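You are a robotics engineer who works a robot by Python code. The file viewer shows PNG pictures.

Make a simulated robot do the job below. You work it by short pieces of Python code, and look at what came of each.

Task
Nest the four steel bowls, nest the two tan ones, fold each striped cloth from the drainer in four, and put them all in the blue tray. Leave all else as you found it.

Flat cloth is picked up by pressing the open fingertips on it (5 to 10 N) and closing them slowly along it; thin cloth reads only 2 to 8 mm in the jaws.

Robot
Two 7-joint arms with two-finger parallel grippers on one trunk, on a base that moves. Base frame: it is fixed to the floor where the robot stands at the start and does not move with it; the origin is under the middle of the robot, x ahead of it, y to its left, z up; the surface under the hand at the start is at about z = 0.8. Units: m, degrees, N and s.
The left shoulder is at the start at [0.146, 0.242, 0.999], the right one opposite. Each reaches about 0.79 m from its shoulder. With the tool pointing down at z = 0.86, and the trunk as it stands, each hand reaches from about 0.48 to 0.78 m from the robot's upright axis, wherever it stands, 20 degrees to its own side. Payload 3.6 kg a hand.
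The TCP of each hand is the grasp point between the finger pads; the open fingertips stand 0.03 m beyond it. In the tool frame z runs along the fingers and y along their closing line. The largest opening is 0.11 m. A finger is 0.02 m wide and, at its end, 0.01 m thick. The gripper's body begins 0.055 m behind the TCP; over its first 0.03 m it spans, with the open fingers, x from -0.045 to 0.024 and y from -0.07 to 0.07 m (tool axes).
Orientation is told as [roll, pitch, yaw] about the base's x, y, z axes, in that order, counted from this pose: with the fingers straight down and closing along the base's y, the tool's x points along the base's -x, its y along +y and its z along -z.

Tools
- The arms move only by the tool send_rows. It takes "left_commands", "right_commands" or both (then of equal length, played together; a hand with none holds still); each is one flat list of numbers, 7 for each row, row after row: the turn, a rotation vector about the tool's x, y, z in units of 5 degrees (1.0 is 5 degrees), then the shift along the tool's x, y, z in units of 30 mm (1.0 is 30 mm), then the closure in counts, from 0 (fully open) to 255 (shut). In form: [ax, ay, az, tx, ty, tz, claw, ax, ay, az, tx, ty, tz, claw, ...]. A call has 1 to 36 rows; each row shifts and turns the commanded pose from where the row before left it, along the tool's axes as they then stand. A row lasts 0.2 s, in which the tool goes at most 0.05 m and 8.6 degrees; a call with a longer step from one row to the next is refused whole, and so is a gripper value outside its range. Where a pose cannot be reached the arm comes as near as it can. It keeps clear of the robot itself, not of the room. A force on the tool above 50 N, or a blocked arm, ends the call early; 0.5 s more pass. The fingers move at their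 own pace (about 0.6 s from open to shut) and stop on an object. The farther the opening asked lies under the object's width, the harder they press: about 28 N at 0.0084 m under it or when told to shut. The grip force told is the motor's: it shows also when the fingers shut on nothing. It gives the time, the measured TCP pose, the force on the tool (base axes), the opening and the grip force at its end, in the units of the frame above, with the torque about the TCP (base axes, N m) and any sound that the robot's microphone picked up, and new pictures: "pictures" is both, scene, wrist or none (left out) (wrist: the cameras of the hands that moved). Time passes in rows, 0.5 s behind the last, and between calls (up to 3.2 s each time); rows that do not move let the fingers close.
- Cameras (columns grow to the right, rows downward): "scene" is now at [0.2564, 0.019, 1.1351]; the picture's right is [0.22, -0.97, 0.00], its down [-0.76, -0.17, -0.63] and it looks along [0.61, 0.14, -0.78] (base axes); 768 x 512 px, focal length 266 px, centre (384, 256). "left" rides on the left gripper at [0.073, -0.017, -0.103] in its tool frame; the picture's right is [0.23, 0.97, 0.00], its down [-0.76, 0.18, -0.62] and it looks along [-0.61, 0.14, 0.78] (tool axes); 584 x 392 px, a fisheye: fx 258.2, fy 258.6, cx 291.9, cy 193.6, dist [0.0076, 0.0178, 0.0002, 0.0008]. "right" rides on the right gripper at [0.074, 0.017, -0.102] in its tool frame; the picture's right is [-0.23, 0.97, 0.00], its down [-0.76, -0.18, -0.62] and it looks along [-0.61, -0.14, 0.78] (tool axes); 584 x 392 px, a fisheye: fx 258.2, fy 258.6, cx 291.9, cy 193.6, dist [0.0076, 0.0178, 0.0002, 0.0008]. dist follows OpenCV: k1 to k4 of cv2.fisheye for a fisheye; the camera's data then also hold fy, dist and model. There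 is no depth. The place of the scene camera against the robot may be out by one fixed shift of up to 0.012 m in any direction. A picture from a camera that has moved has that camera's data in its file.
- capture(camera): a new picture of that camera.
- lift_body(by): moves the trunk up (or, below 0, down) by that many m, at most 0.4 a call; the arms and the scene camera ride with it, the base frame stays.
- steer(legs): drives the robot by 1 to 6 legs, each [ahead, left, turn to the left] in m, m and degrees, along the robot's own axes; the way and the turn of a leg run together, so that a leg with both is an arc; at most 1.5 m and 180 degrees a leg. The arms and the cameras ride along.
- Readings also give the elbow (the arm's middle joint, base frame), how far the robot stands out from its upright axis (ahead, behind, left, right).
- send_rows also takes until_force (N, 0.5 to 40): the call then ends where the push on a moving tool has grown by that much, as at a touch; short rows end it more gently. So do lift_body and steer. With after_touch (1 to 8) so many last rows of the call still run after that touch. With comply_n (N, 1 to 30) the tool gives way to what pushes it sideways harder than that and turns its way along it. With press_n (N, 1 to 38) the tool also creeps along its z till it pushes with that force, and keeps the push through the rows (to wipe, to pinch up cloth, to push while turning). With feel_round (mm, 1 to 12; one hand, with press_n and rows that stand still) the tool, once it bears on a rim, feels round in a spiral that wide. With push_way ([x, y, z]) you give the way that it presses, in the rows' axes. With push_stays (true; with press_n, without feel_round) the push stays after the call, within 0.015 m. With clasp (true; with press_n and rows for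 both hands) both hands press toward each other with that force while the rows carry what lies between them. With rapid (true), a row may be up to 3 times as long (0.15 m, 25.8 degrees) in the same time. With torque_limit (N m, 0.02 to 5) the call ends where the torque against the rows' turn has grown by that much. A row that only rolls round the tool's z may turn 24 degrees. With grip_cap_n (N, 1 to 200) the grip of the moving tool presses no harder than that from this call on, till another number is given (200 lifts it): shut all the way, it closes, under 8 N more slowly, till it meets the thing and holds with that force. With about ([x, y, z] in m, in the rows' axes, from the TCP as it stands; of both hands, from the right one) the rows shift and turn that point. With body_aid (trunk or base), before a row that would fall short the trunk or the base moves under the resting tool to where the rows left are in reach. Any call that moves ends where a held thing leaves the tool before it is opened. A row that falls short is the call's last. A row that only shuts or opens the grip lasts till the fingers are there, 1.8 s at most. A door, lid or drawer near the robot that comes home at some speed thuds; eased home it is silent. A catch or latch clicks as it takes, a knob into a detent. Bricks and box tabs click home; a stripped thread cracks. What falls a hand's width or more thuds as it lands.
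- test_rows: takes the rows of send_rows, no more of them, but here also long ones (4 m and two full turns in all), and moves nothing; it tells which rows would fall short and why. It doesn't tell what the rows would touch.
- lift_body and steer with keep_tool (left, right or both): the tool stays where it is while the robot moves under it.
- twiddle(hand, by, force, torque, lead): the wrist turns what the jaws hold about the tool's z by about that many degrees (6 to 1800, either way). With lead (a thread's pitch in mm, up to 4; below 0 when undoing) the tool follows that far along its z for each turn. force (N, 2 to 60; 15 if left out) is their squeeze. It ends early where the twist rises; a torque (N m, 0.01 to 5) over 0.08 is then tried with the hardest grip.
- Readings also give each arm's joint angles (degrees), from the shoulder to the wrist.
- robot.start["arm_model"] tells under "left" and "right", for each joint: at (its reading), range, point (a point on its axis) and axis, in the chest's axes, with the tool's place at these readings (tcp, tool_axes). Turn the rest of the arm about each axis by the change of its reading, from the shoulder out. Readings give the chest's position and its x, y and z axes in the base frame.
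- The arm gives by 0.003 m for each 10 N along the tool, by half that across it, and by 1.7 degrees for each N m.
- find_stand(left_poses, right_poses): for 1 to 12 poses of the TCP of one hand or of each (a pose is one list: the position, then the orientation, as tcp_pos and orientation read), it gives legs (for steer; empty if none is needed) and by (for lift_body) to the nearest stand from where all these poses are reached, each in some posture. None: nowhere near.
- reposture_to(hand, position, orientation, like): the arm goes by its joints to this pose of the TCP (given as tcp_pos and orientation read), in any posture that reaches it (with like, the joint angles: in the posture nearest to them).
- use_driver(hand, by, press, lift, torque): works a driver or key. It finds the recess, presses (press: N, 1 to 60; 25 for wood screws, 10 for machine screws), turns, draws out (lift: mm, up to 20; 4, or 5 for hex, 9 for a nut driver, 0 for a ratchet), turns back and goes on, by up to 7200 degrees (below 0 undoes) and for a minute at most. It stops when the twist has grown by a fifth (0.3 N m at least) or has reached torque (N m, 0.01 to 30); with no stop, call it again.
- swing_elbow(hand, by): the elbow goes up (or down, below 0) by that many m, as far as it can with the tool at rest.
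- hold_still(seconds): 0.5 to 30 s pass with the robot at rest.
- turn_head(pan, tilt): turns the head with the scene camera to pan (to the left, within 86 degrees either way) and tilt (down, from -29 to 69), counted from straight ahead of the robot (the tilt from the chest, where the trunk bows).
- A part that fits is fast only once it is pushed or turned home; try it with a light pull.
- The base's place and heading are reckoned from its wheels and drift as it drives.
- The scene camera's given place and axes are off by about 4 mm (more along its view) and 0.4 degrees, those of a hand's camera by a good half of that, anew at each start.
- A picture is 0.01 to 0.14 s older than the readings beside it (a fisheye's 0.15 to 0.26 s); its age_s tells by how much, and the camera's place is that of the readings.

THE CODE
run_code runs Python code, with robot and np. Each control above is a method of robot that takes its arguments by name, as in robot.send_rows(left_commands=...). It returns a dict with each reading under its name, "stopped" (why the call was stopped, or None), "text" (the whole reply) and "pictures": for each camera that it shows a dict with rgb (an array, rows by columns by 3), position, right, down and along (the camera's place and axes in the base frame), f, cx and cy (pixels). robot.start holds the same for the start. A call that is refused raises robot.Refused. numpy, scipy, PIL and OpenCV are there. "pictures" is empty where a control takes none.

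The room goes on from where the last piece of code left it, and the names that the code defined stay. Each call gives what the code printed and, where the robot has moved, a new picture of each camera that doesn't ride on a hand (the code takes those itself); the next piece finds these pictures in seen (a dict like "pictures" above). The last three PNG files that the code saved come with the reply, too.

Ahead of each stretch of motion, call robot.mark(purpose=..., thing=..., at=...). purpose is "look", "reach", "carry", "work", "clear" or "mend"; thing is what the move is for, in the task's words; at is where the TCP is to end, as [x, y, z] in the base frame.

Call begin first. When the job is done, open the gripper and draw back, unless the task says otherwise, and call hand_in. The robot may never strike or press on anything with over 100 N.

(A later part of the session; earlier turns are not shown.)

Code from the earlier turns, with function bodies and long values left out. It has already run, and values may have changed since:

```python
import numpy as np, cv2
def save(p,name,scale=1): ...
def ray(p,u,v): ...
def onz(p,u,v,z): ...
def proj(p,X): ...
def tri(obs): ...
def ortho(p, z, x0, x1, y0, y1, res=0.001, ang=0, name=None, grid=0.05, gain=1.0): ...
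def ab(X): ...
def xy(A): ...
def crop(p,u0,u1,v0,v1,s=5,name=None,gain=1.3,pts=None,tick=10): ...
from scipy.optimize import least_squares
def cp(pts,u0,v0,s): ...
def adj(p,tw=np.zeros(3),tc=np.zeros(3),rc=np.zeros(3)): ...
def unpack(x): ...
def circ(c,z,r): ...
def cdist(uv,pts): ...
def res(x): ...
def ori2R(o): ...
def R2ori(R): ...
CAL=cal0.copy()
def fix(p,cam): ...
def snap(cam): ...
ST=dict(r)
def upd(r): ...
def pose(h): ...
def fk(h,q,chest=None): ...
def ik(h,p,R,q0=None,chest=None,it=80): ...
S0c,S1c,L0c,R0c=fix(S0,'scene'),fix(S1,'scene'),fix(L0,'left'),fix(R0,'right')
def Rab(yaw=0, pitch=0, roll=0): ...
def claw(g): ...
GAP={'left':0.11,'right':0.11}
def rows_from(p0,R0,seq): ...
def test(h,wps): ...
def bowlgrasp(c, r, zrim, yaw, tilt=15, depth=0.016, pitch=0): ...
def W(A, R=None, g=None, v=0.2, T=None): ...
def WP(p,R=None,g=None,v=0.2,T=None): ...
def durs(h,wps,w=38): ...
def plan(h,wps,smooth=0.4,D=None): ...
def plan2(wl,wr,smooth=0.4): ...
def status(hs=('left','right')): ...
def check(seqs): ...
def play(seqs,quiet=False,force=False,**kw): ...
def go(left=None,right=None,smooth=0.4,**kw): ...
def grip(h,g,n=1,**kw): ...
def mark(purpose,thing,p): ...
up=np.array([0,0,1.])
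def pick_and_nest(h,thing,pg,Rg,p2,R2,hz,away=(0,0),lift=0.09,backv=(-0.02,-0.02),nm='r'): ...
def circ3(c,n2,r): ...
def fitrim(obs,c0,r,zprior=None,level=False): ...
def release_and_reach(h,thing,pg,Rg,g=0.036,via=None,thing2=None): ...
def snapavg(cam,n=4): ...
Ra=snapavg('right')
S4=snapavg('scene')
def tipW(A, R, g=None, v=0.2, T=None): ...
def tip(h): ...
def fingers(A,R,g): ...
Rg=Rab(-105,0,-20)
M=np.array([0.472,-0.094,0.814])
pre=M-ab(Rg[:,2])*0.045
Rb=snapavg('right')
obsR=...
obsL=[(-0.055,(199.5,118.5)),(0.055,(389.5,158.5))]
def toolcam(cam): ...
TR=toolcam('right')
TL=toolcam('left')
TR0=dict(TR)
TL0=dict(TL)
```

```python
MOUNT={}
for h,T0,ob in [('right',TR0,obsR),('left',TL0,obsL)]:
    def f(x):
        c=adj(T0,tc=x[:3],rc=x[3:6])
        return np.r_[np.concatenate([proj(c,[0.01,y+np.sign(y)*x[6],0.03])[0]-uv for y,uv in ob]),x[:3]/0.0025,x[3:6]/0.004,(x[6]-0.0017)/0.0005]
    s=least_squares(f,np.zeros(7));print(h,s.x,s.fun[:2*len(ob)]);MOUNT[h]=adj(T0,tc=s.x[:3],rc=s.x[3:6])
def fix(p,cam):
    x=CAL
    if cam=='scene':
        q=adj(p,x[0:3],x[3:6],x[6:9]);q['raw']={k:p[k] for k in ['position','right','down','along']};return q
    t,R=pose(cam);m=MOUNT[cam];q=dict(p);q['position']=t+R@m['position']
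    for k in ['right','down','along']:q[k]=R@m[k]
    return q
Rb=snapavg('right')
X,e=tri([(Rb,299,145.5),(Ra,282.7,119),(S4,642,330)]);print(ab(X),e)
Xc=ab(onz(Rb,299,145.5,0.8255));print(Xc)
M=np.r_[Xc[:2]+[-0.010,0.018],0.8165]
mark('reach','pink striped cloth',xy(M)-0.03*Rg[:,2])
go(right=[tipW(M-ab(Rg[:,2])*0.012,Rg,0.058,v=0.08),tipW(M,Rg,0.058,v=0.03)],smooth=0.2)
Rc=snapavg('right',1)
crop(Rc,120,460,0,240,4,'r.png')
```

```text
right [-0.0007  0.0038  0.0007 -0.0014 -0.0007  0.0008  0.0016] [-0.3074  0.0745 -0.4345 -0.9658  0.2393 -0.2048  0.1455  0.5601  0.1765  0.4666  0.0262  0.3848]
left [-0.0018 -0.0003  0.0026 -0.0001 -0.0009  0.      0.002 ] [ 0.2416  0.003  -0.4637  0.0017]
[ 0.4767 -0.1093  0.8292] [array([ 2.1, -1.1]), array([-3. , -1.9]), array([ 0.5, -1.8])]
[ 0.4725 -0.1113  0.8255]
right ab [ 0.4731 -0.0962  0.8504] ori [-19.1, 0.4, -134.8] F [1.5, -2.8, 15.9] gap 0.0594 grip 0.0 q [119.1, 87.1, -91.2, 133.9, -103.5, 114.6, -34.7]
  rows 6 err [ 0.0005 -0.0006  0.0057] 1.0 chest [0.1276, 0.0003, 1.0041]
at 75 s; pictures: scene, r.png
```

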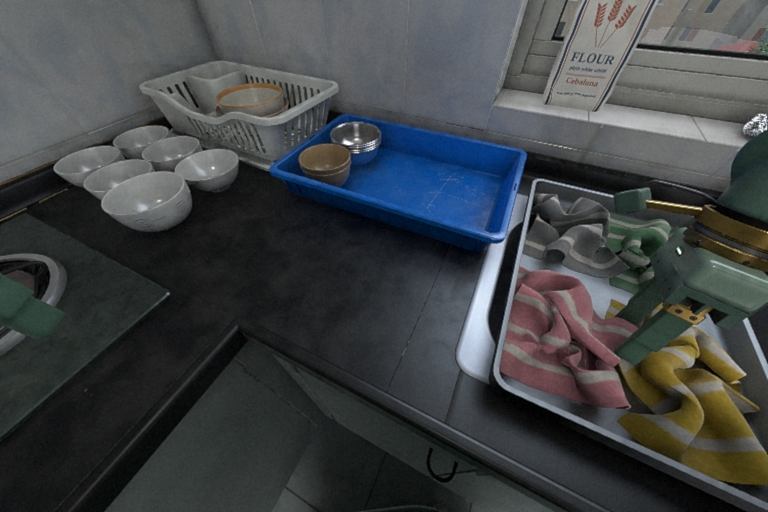

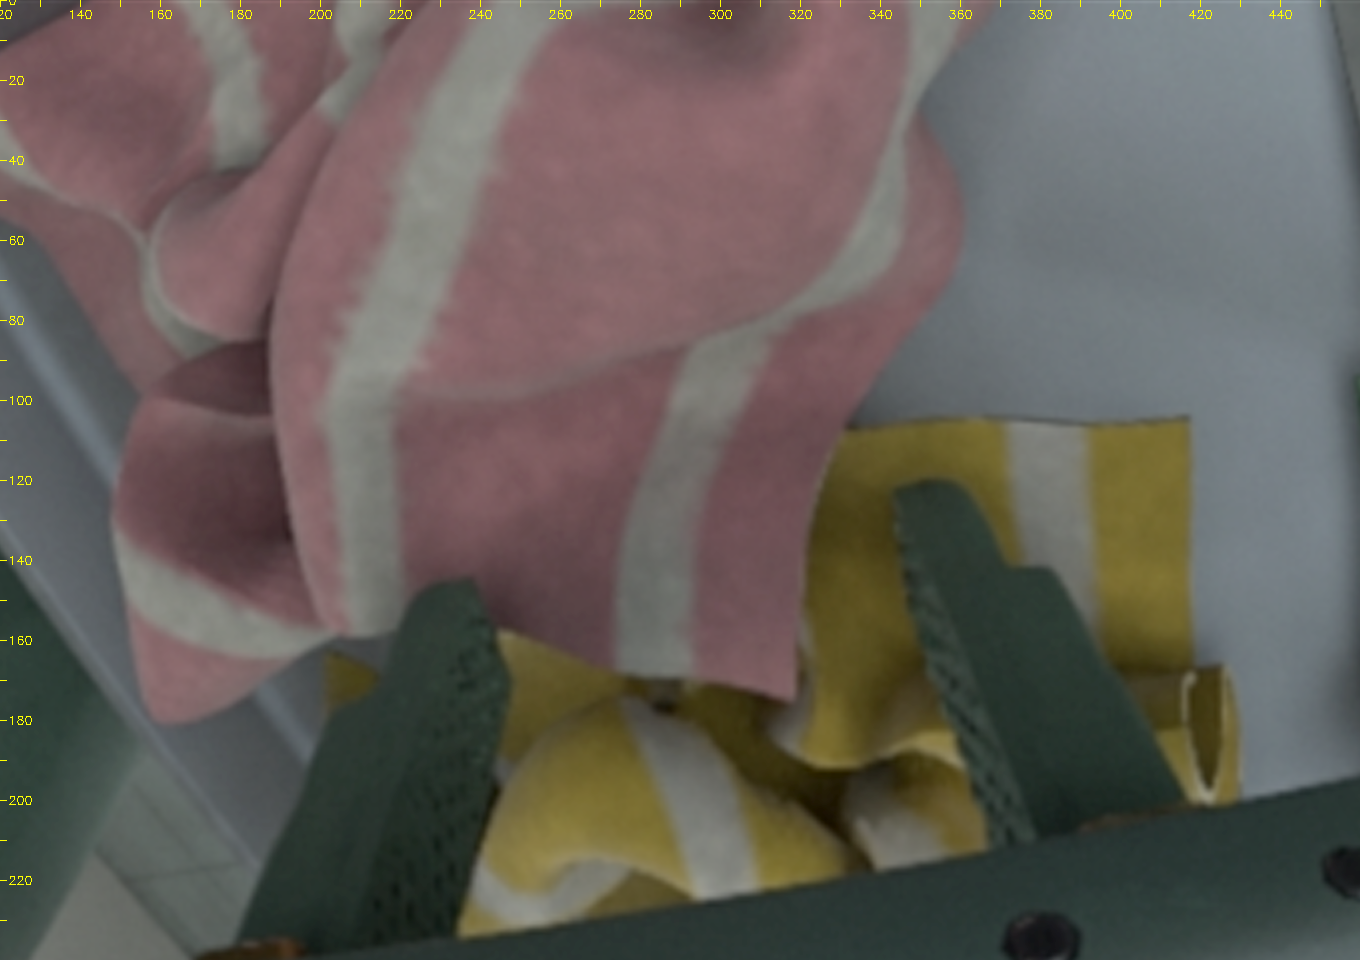

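```python
p,R=pose('right')
mark('reach','pink striped cloth',p+0.001*up)
d=R.T@(0.0062*up)/0.03
r=upd(robot.send_rows(right_commands=[0,0,0,*d,claw(0.058)]));status(['right']);print(pose('right')[0]-p)
```

```text
right ab [ 0.4718 -0.0956  0.8511] ori [-19.4, 0.3, -134.7] F [-0.4, -0.7, 0.1] gap 0.0598 grip 0.0 q [119.1, 87.0, -90.9, 134.2, -103.2, 114.9, -34.5]
[-0.0008  0.0012  0.0007]
at 76 s; pictures: scene
```

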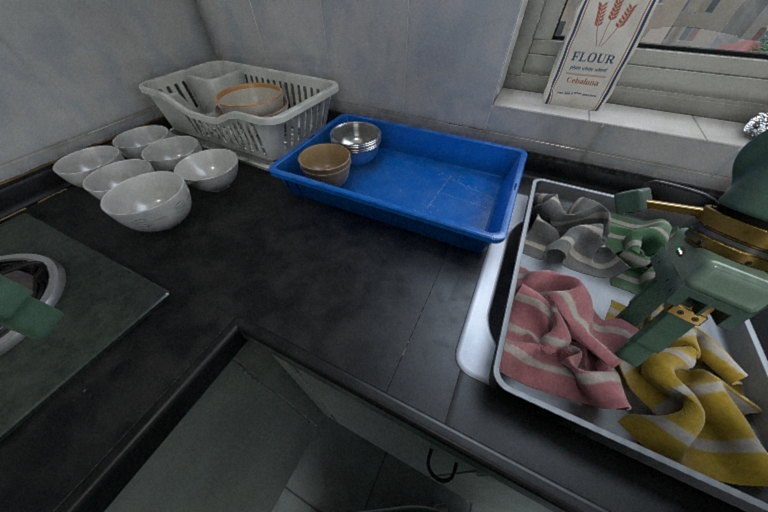

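```python
def close_slow(hs,n=6,**kw):
    hs=[hs] if isinstance(hs,str) else hs
    cmd={}
    for h in hs:
        cmd[h+'_commands']=[v for g in list(np.linspace(GAP[h],0,n+1)[1:])+[0] for v in [0,0,0,0,0,0,claw(g)]];GAP[h]=0
    r=upd(robot.send_rows(**cmd,**kw));status(hs)
    if r['stopped']:print('STOPPED',r['stopped'])
    return r
close_slow('right',5)
Rc=snapavg('right',2)
crop(Rc,120,460,0,240,4,'r.png')
crop(snap('scene'),560,740,260,400,6,'c0.png')
```

```text
right ab [ 0.4725 -0.0952  0.8508] ori [-19.9, 0.0, -134.7] F [-0.1, -0.4, -0.6] gap 0.0021 grip 27.7 q [118.8, 86.7, -90.9, 133.6, -103.0, 115.0, -34.8]
at 79 s; pictures: scene, r.png, c0.png
```

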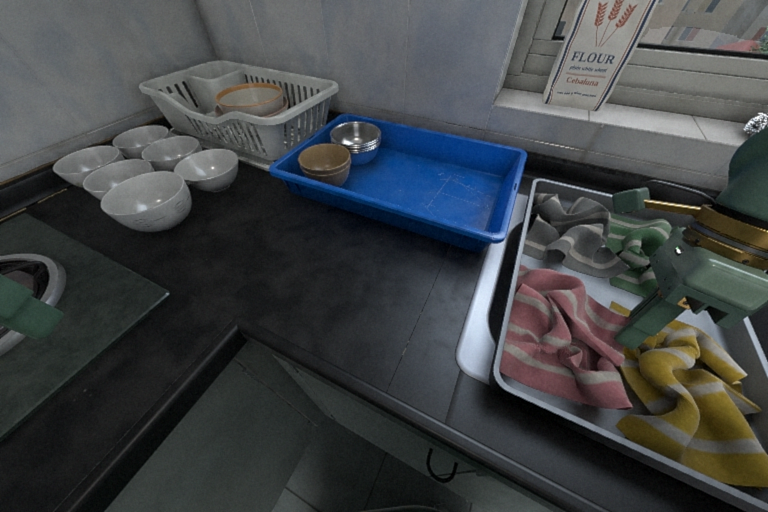

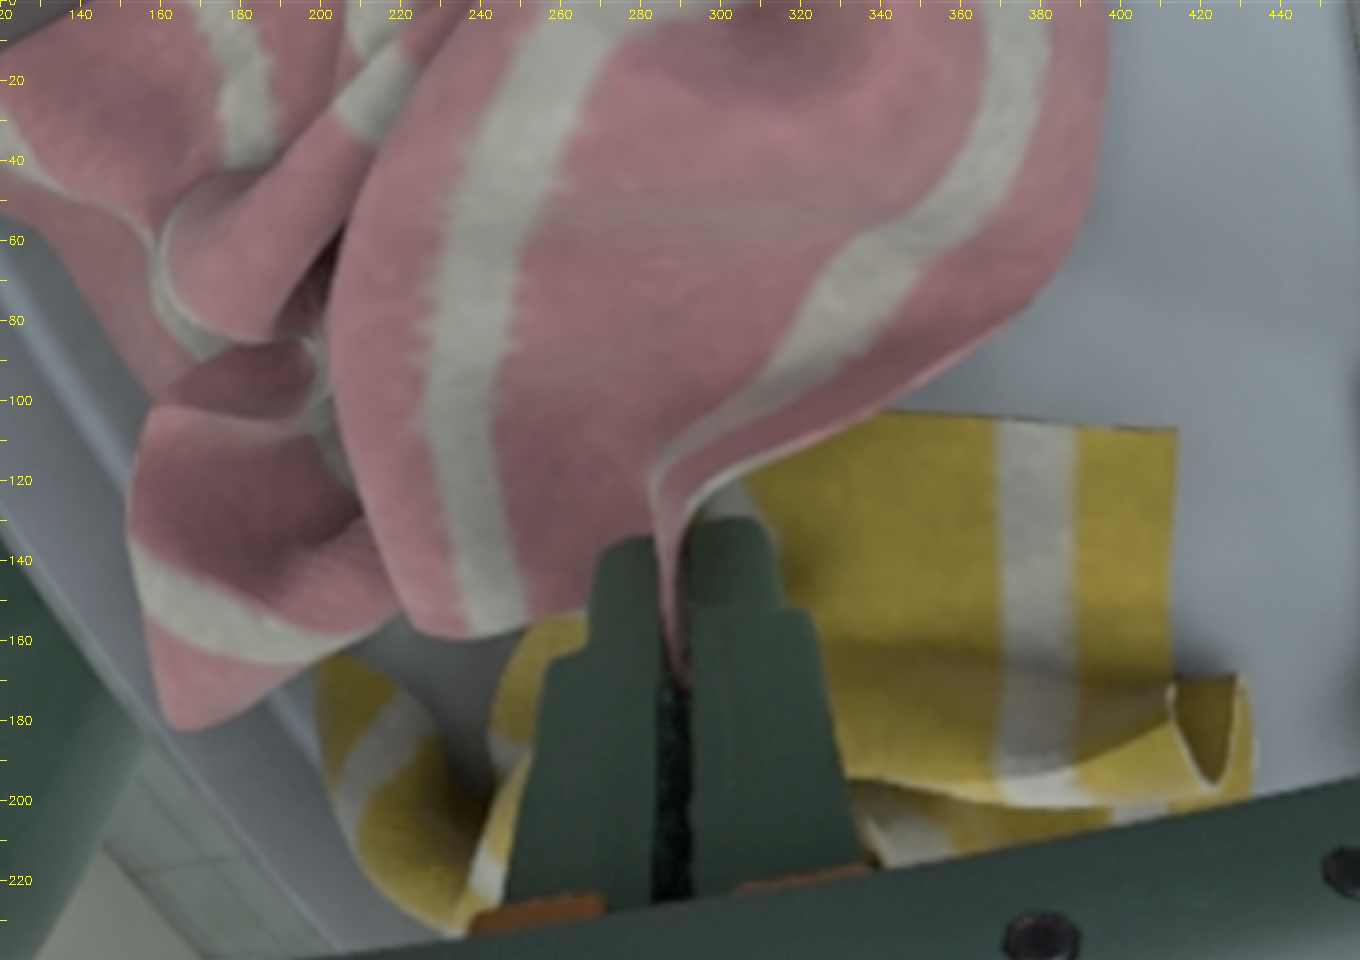

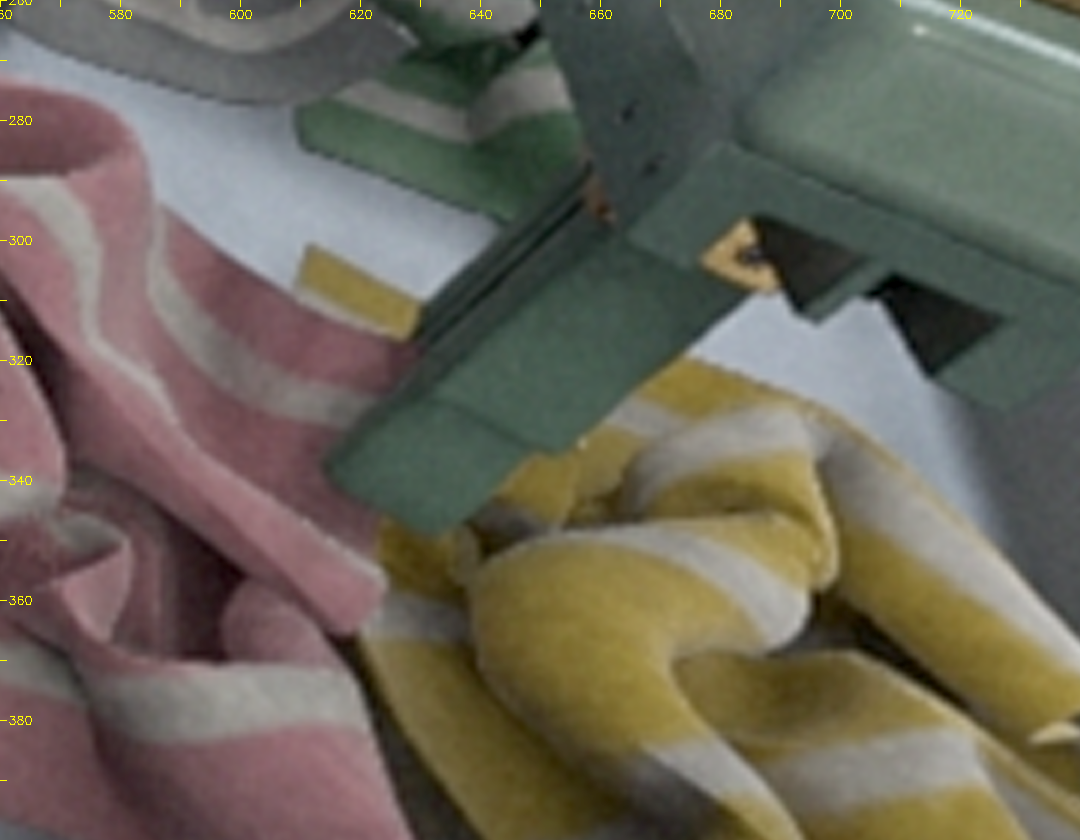

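```python
w=[tipW((0.465,-0.06,0.92),Rab(-90,0,-10),v=0.15),tipW((0.47,-0.02,1.06),Rab(-40,10,0),v=0.15),tipW((0.47,0.08,1.13),Rab(10,25,0),v=0.15),tipW((0.44,0.25,1.13),Rab(55,35,0),v=0.15)]
s=plan2(None,w);print(check(s),len(s['right']))
mark('carry','pink striped cloth',w[-1]['p'])
play(s)
upd(robot.hold_still(seconds=0.5))
S5=snapavg('scene');Rd=snapavg('right',2);Ld=snapavg('left',2)
save(S5,'s.png',2);save(Rd,'r.png',2);save(Ld,'l.png',2)
```

```text
every row is in reach 26
right ab [0.4293 0.2352 1.1559] ori [0.0, -34.9, 25.4] F [-0.3, -0.2, -0.3] gap 0.0021 grip 28.4 q [151.8, 19.8, -76.2, 97.4, -113.2, 111.6, -157.1]
  rows 26 err [-0.0011 -0.0002  0.0013] 0.1 chest [0.1277, 0.0001, 1.005]
at 87 s; pictures: scene, s.png, r.png, l.png
```

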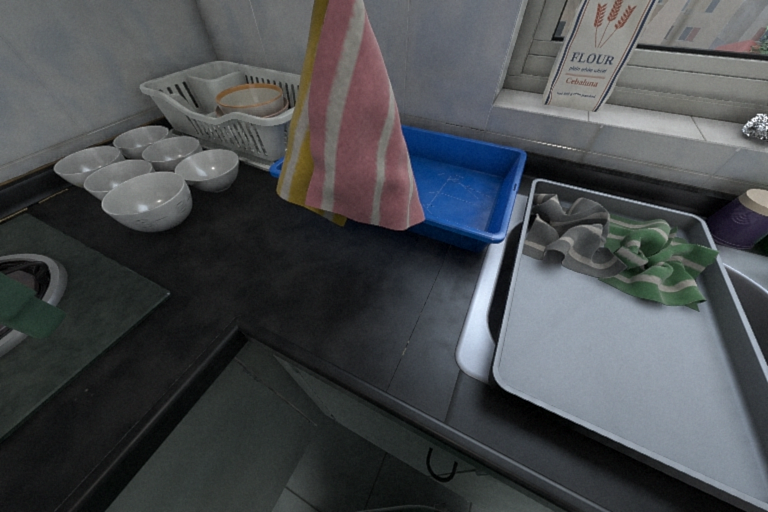

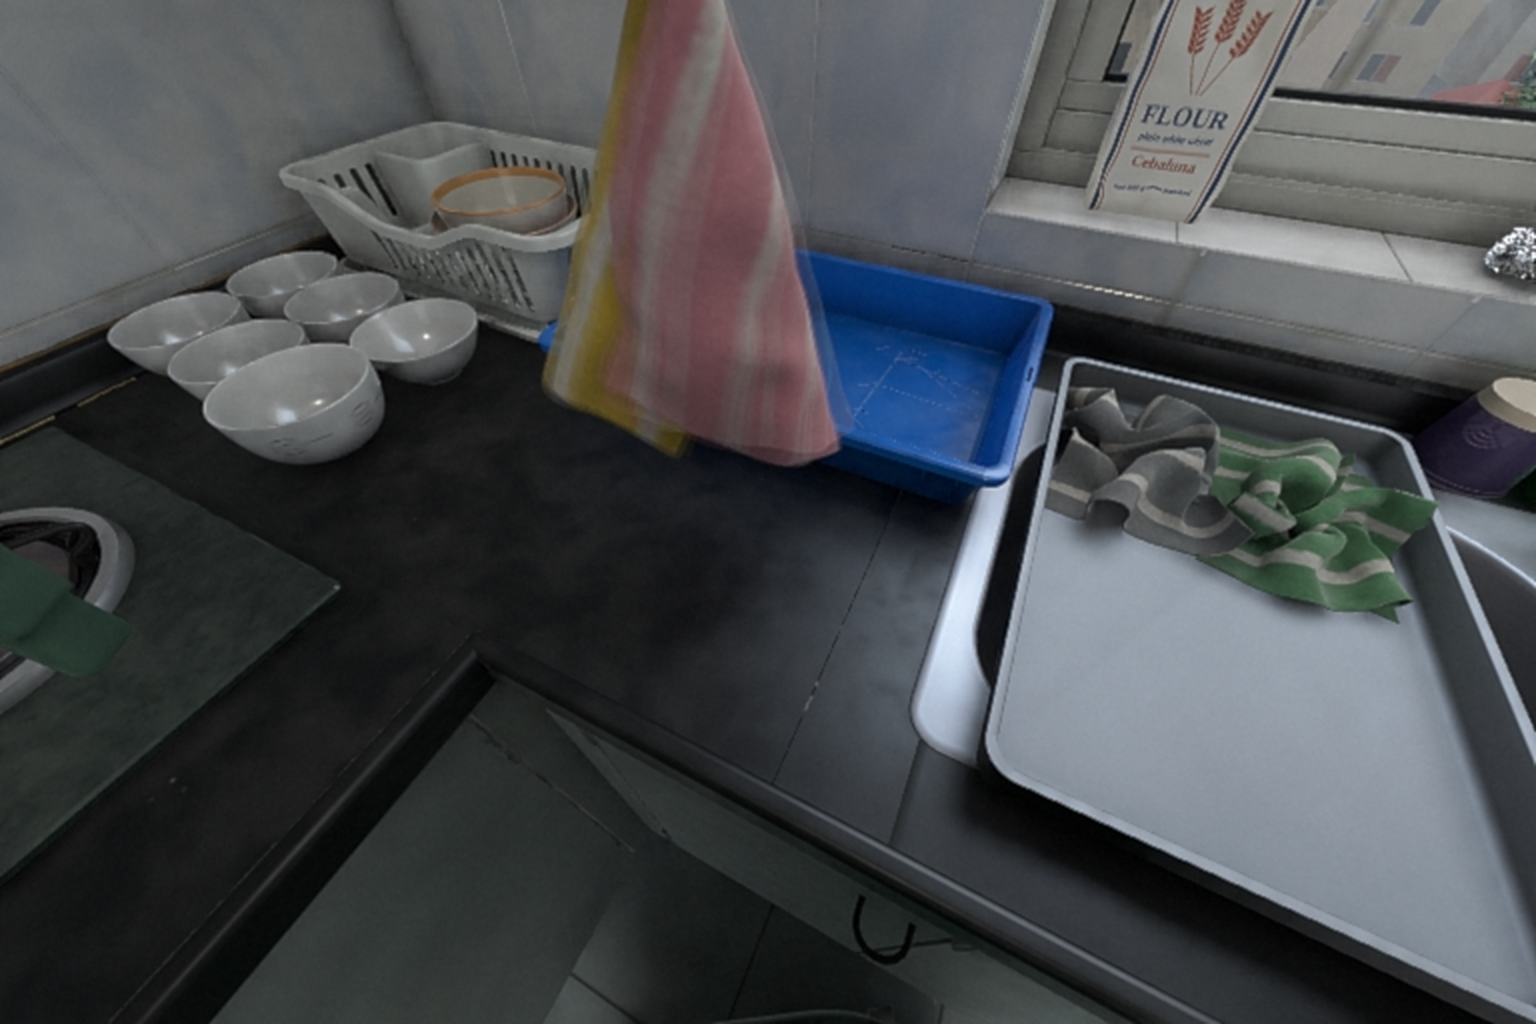

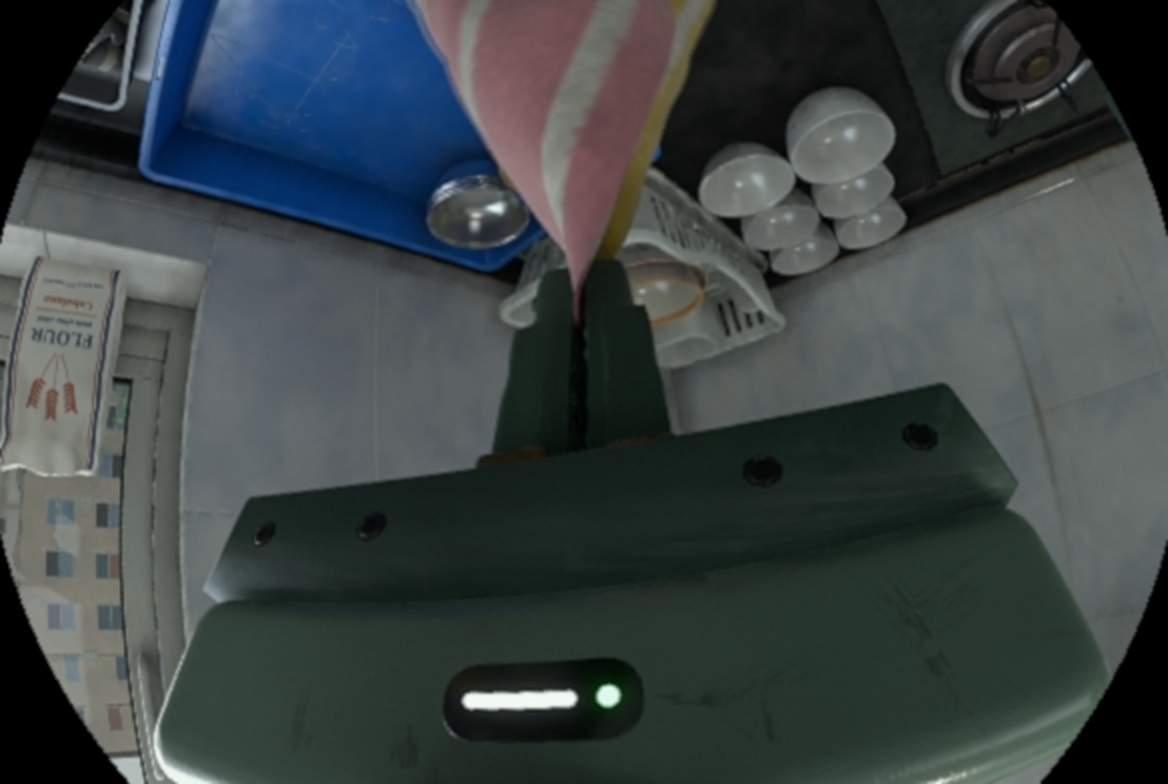

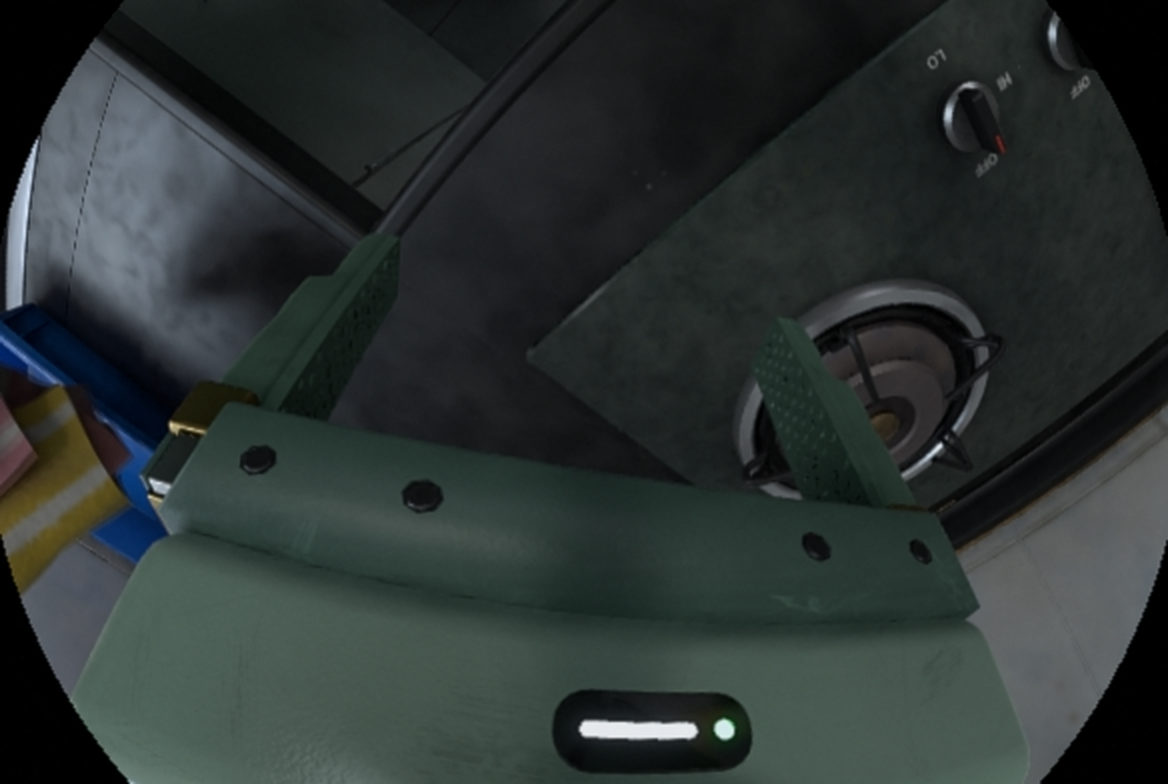

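```python
S5=snapavg('scene',3);Rd=snapavg('right',2);Ld=snapavg('left',2)
crop(S5,240,460,0,250,5,'s.png');crop(Rd,180,400,0,200,5,'r.png');crop(Ld,0,130,150,330,5,'l.png')
print(ab(S5['position']),tip('right'))
```

```text
[0.2207 0.1108 1.1323] [0.4391 0.2487 1.1312]
at 91 s; pictures: s.png, r.png, l.png
```

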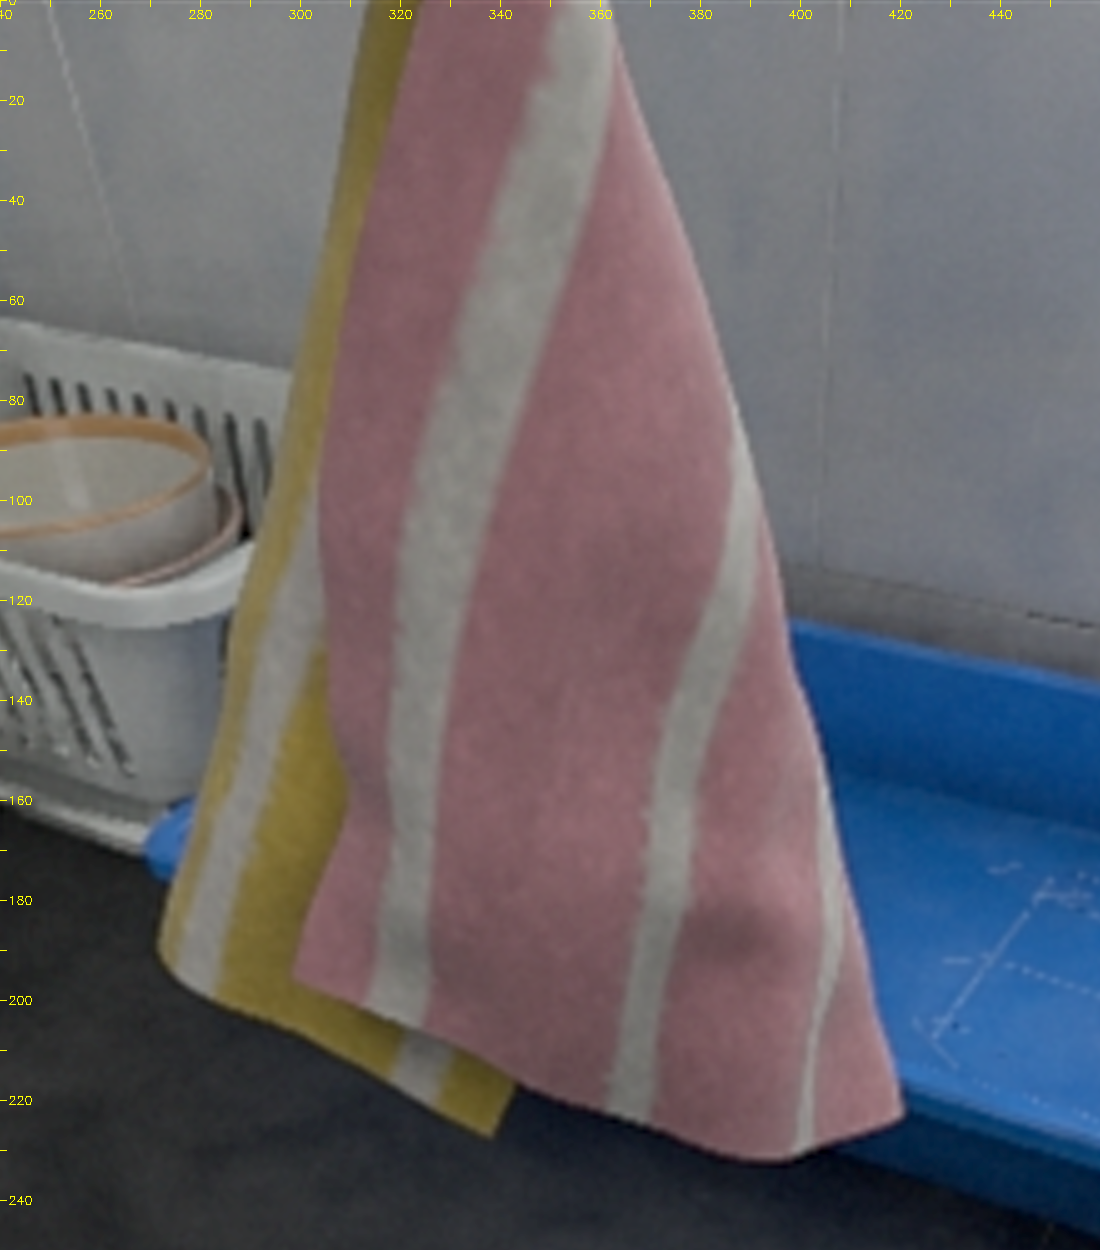

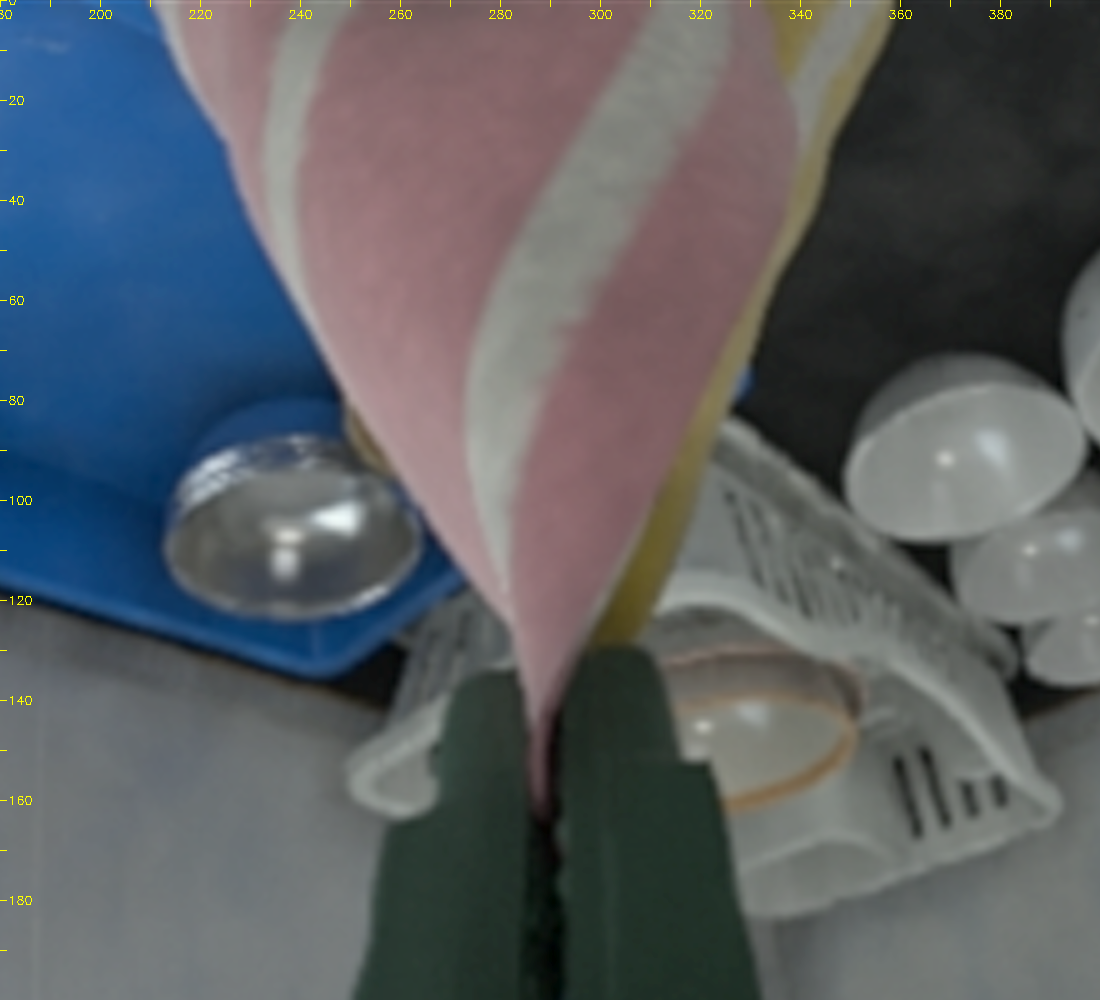

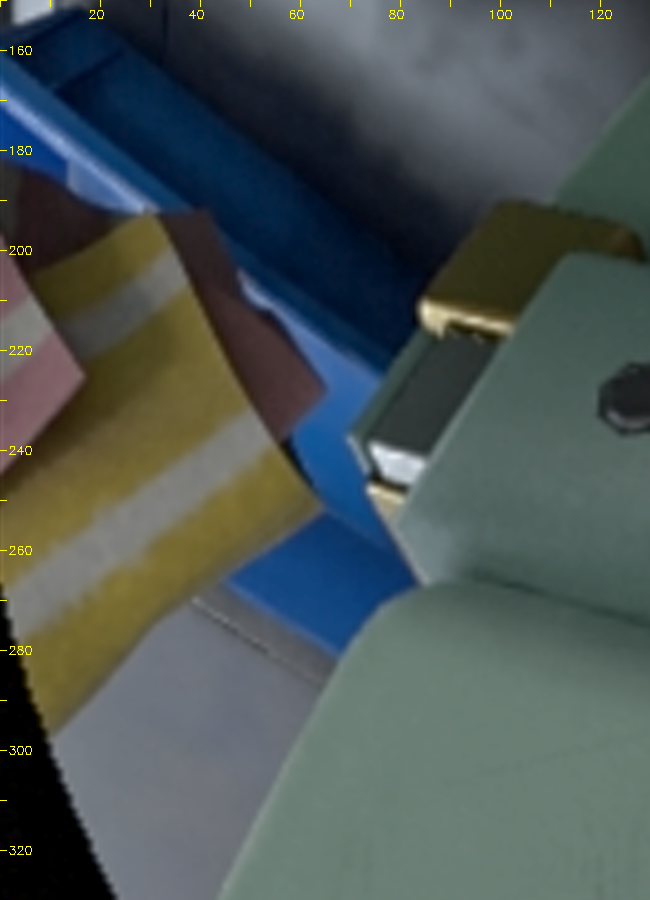

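```python
for k,o in dict(pk_c2=[(S5,298.5,195),(Ld,17,225)],pk_s1=[(S5,320,203.5),(Ld,7,211)],ye_c=[(S5,338.5,227.5),(Ld,31,192)],ye_s1=[(S5,323,217),(Ld,37,203)],ye_s2=[(S5,279,197.5),(Ld,53,234)],ye_f=[(S5,272,190),(Ld,64.5,252)]).items():
    X,e=tri(o);print(k,ab(X),e,'dist to tips',np.linalg.norm(ab(X)-tip('right')))
```

```text
pk_c2 [0.3772 0.2744 0.9754] [array([0.2, 0.9]), array([-0.2,  0.9])] dist to tips 0.16962227246860673
pk_s1 [0.3816 0.2544 0.9683] [array([0.1, 0.8]), array([-0.2,  0.8])] dist to tips 0.17277525913148145
ye_c [0.3982 0.2507 0.9248] [array([-0. , -0.2]), array([ 0. , -0.2])] dist to tips 0.21038851569821537
ye_s1 [0.3957 0.2674 0.9343] [array([0.2, 1.3]), array([-0.3,  1.3])] dist to tips 0.20248255609355661
ye_s2 [0.3817 0.3079 0.9589] [array([0.2, 0.9]), array([-0.2,  1. ])] dist to tips 0.19102444575536287
ye_f [0.3908 0.3248 0.9612] [array([-0.6, -2. ]), array([ 0.3, -2.1])] dist to tips 0.1924351116756856
at 91 s; pictures: none, as the robot has not moved
```

```python
d=ray(Ld,65,228)
for t in np.arange(0.26,0.40,0.02):
    X=ab(Ld['position']+t*d);print(np.round(t,2),X,round(np.linalg.norm(X-tip('right')),3),proj(S5,xy(X))[0])
for yaw,pit in [(90,-55),(90,-40),(100,-55),(110,-55)]:
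    RL=Rab(yaw,pit);My=np.array([0.395,0.300,0.975]);pre=My-ab(RL[:,2])*0.085
    q,e=ik('left',xy(pre)-0.03*RL[:,2],RL,[131,45,-108,120,-110,98,-75]);q2,e2=ik('left',xy(My)-0.03*RL[:,2],RL,q)
    print(yaw,pit,np.round(q),e,np.round(q2),e2,ab(fk('left',q)[2][3]))
RL=Rab(90,-55);pre=My-ab(RL[:,2])*0.085
q,e=ik('left',xy(pre)-0.03*RL[:,2],RL,[131,45,-108,120,-110,98,-75])
q0=np.array(ST['left_joint angles'])
for s in np.linspace(0,1,11):
    T,Rt,Pj,A=fk('left',q0+(q-q0)*s);print(round(s,1),ab(T),np.round(R2ori(Rt)),ab(Pj[3]))
```

```text
0.26 [0.348  0.3228 0.9616] 0.206 [244.1976 211.8146]
0.28 [0.3654 0.3182 0.9528] 0.205 [262.99   209.4966]
0.3 [0.3828 0.3136 0.9441] 0.206 [279.793  207.4239]
0.32 [0.4002 0.309  0.9354] 0.209 [294.9067 205.5597]
0.34 [0.4176 0.3044 0.9266] 0.213 [308.5737 203.8739]
0.36 [0.435  0.2998 0.9179] 0.219 [320.9921 202.3421]
0.38 [0.4524 0.2952 0.9092] 0.227 [332.3256 200.9442]
0.4 [0.4698 0.2906 0.9005] 0.237 [342.7104 199.6632]
90 -55 [ 127.   44.  -88.   81.  -62.  111. -108.] 9.486250613905397e-05 [122.  43. -87.  96. -58.  92. -95.] 1.3222446111858636e-05 [0.1176 0.5669 1.0695]
90 -40 [ 136.   39.  -90.   82.  -72.  114. -103.] 1.7275027371410876e-05 [129.  39. -88.  97. -69.  97. -89.] 9.313056621175761e-06 [0.1282 0.549  1.1099]
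100 -55 [126.  51. -84.  92. -60.  99. -92.] 0.00016421653910621636 [121.  48. -84. 103. -59.  81. -81.] 7.224996020897102e-06 [0.0794 0.5812 1.0583]
110 -55 [125.  58. -81. 102. -60.  87. -77.] 0.00025262954965927923 [120.  53. -83. 111. -61.  71. -66.] 5.272795146955255e-06 [0.0435 0.5891 1.0499]
0.0 [0.1734 0.4327 0.9742] [ 0.  0. -0.] [-0.0979  0.53    1.158 ]
0.1 [0.1739 0.4546 0.9841] [-11.   2.  14.] [-0.1268  0.5373  1.1205]
0.2 [0.1785 0.4726 0.9887] [-22.   9.  24.] [-0.1398  0.5464  1.0787]
0.3 [0.1898 0.4854 0.9896] [-31.  18.  29.] [-0.1363  0.5574  1.0381]
0.4 [0.2093 0.4916 0.9893] [-38.  28.  30.] [-0.1173  0.5693  1.0037]
0.5 [0.2365 0.4902 0.9904] [-42.  38.  29.] [-0.0855  0.5806  0.9799]
0.6 [0.2692 0.4805 0.9948] [-43.  47.  27.] [-0.0447  0.5897  0.9697]
0.7 [0.3041 0.4632 1.0029] [-40.  54.  28.] [0.0006 0.5945 0.9747]
0.8 [0.3381 0.4406 1.0139] [-30.  58.  34.] [0.0455 0.5932 0.9944]
0.9 [0.3687 0.4161 1.0267] [-15.  59.  46.] [0.0857 0.5843 1.0271]
1.0 [0.395  0.3942 1.041 ] [-0. 55. 60.] [0.1176 0.5669 1.0695]
at 91 s; pictures: none, as the robot has not moved
```

```python
pp=xy(pre)-0.03*RL[:,2]
mark('mend','yellow striped cloth caught with the pink one',pp)
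r=upd(robot.reposture_to(hand='left',position=[float(v) for v in pp],orientation=[float(v) for v in R2ori(RL)],like=[float(v) for v in q]))
print(r['stopped']);status()
S6=snapavg('scene',2);Le=snapavg('left',2)
save(Le,'l.png',2);crop(S6,140,460,0,260,4,'s.png')
```

```text
None
left ab [0.3947 0.3945 1.0406] ori [-0.3, 55.1, 60.2] F [-0.2, -0.2, -0.2] gap 0.11 grip 0.0 q [125.7, 43.7, -84.8, 81.4, -64.0, 112.0, -107.4]
right ab [0.4297 0.2342 1.1558] ori [0.4, -35.1, 25.4] F [-0.2, -0.1, -0.5] gap 0.0021 grip 27.9 q [151.8, 20.1, -75.7, 97.6, -113.0, 111.4, -157.1]
at 95 s; pictures: scene, l.png, s.png
```

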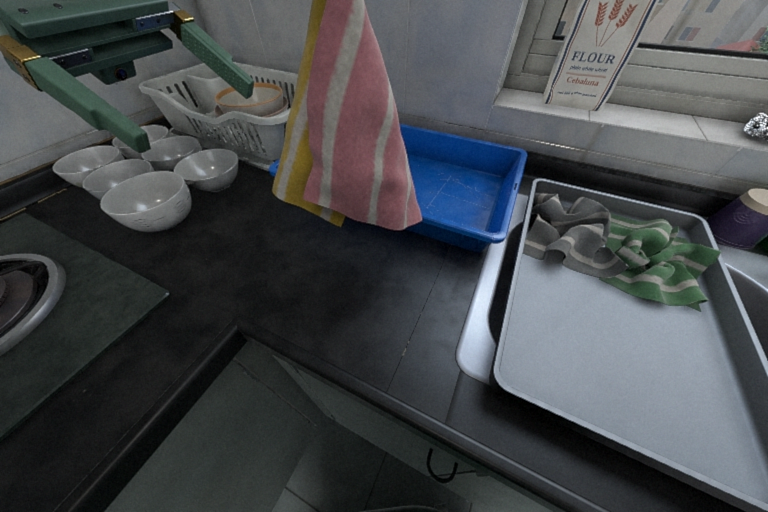

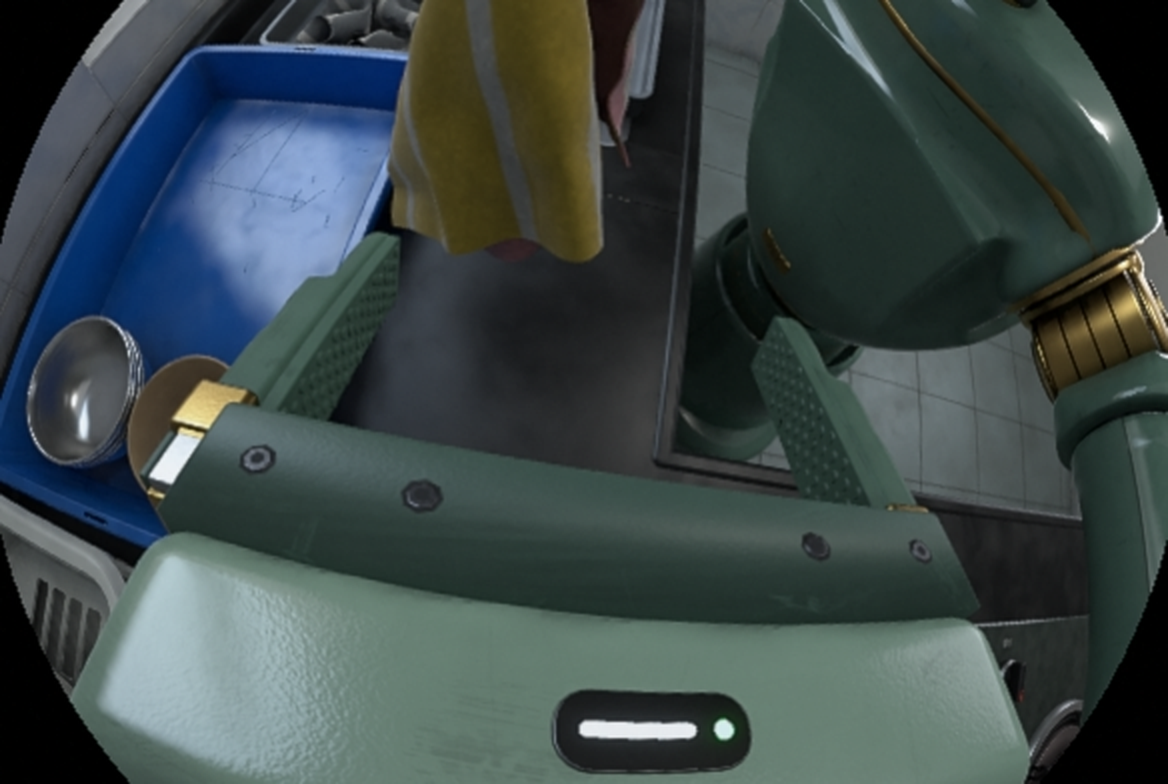

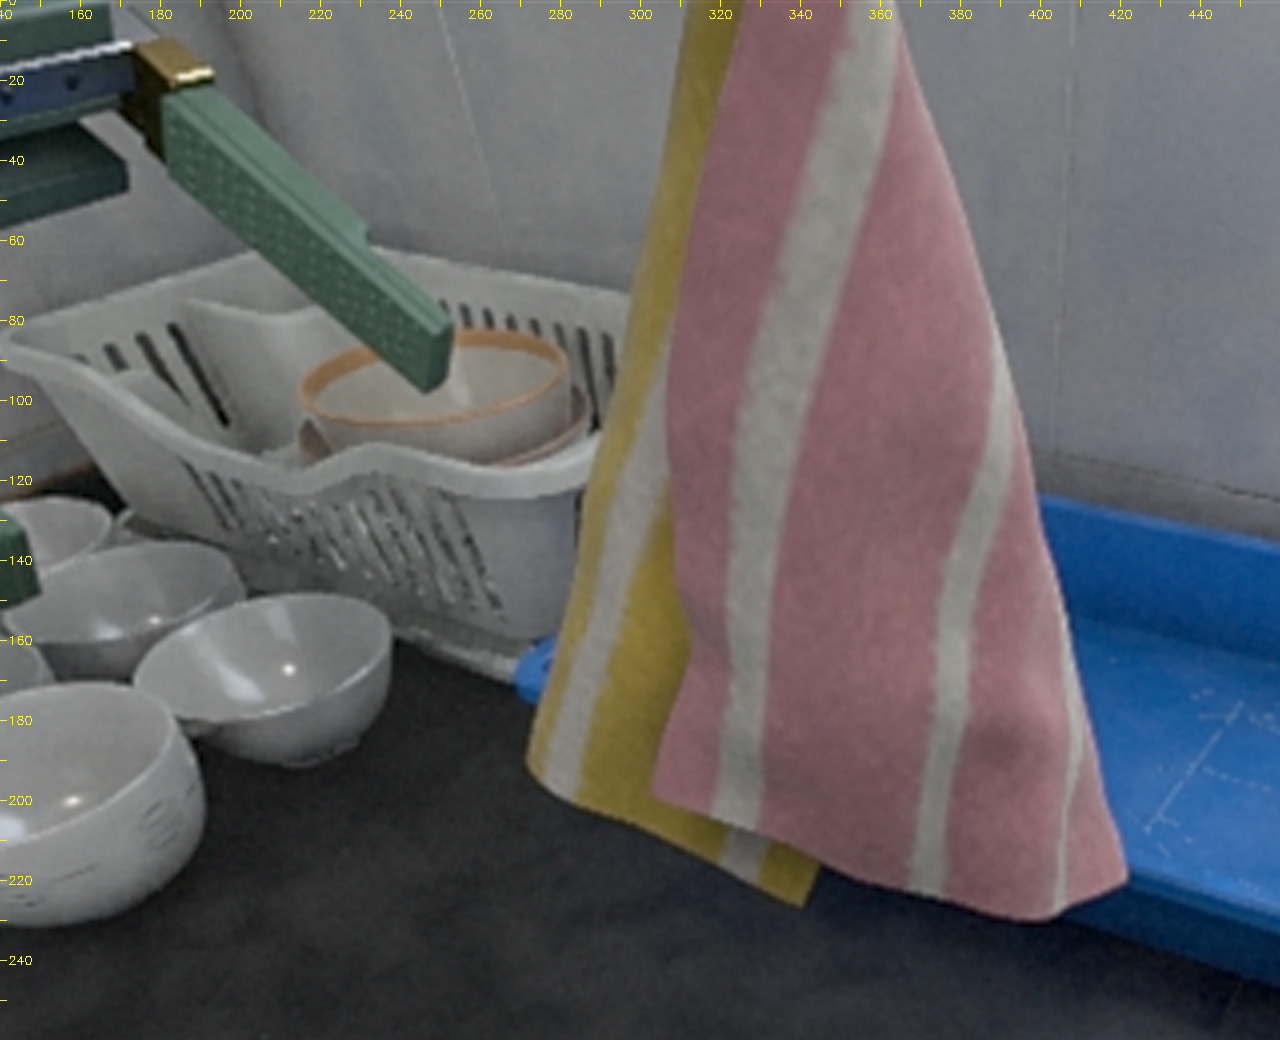

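```python
for k,o in dict(lobe=[(S6,272,190),(Le,288,130)],s2=[(S6,280,198.5),(Le,301,124)],pk=[(S6,303,198),(Le,314,82)]).items():
    X,e=tri(o);print(k,ab(X),e)
for uv in [(265,119),(228,126),(200,114)]:print(uv,ab(onz(Le,*uv,0.955)))
My=np.array([0.398,0.300,0.972])
mark('mend','yellow striped cloth caught with the pink one',xy(My)-0.03*RL[:,2])
go(left=[tipW(My-ab(RL[:,2])*0.04,RL,0.055,v=0.1),tipW(My,RL,0.05,v=0.08)])
Lf=snap('left');save(Lf,'l0.png',2)
close_slow('left',3,grip_cap_n=25)
Le=snap('left');S6=snap('scene')
save(Le,'l.png',2);crop(S6,140,460,0,260,4,'s.png')
```

```text
lobe [0.3921 0.3206 0.9603] [array([ 2.9, -1.8]), array([2.9, 2.8])]
s2 [0.3835 0.3075 0.957 ] [array([ 0.4, -0.2]), array([0.4, 0.4])]
pk [0.3785 0.2688 0.9737] [array([ 1.1, -0.8]), array([0.9, 1. ])]
(265, 119) [0.417  0.3084 0.955 ]
(228, 126) [0.4482 0.3226 0.955 ]
(200, 114) [0.4767 0.3149 0.955 ]
left ab [0.3981 0.3242 0.9893] ori [0.9, 54.8, 61.4] F [-0.1, -0.2, -0.4] gap 0.0496 grip 0.0 q [119.0, 42.5, -82.8, 95.2, -61.0, 93.2, -93.0]
  rows 7 err [-0.0001 -0.0004  0.0001] 0.6 chest [0.1288, 0.0001, 1.0035]
left ab [0.3981 0.324  0.9895] ori [0.8, 54.9, 61.4] F [0.1, -0.5, 0.0] gap 0.0025 grip 28.3 q [118.9, 42.5, -82.7, 95.2, -61.0, 93.2, -93.0]
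at 99 s; pictures: scene, l0.png, l.png, s.png
```

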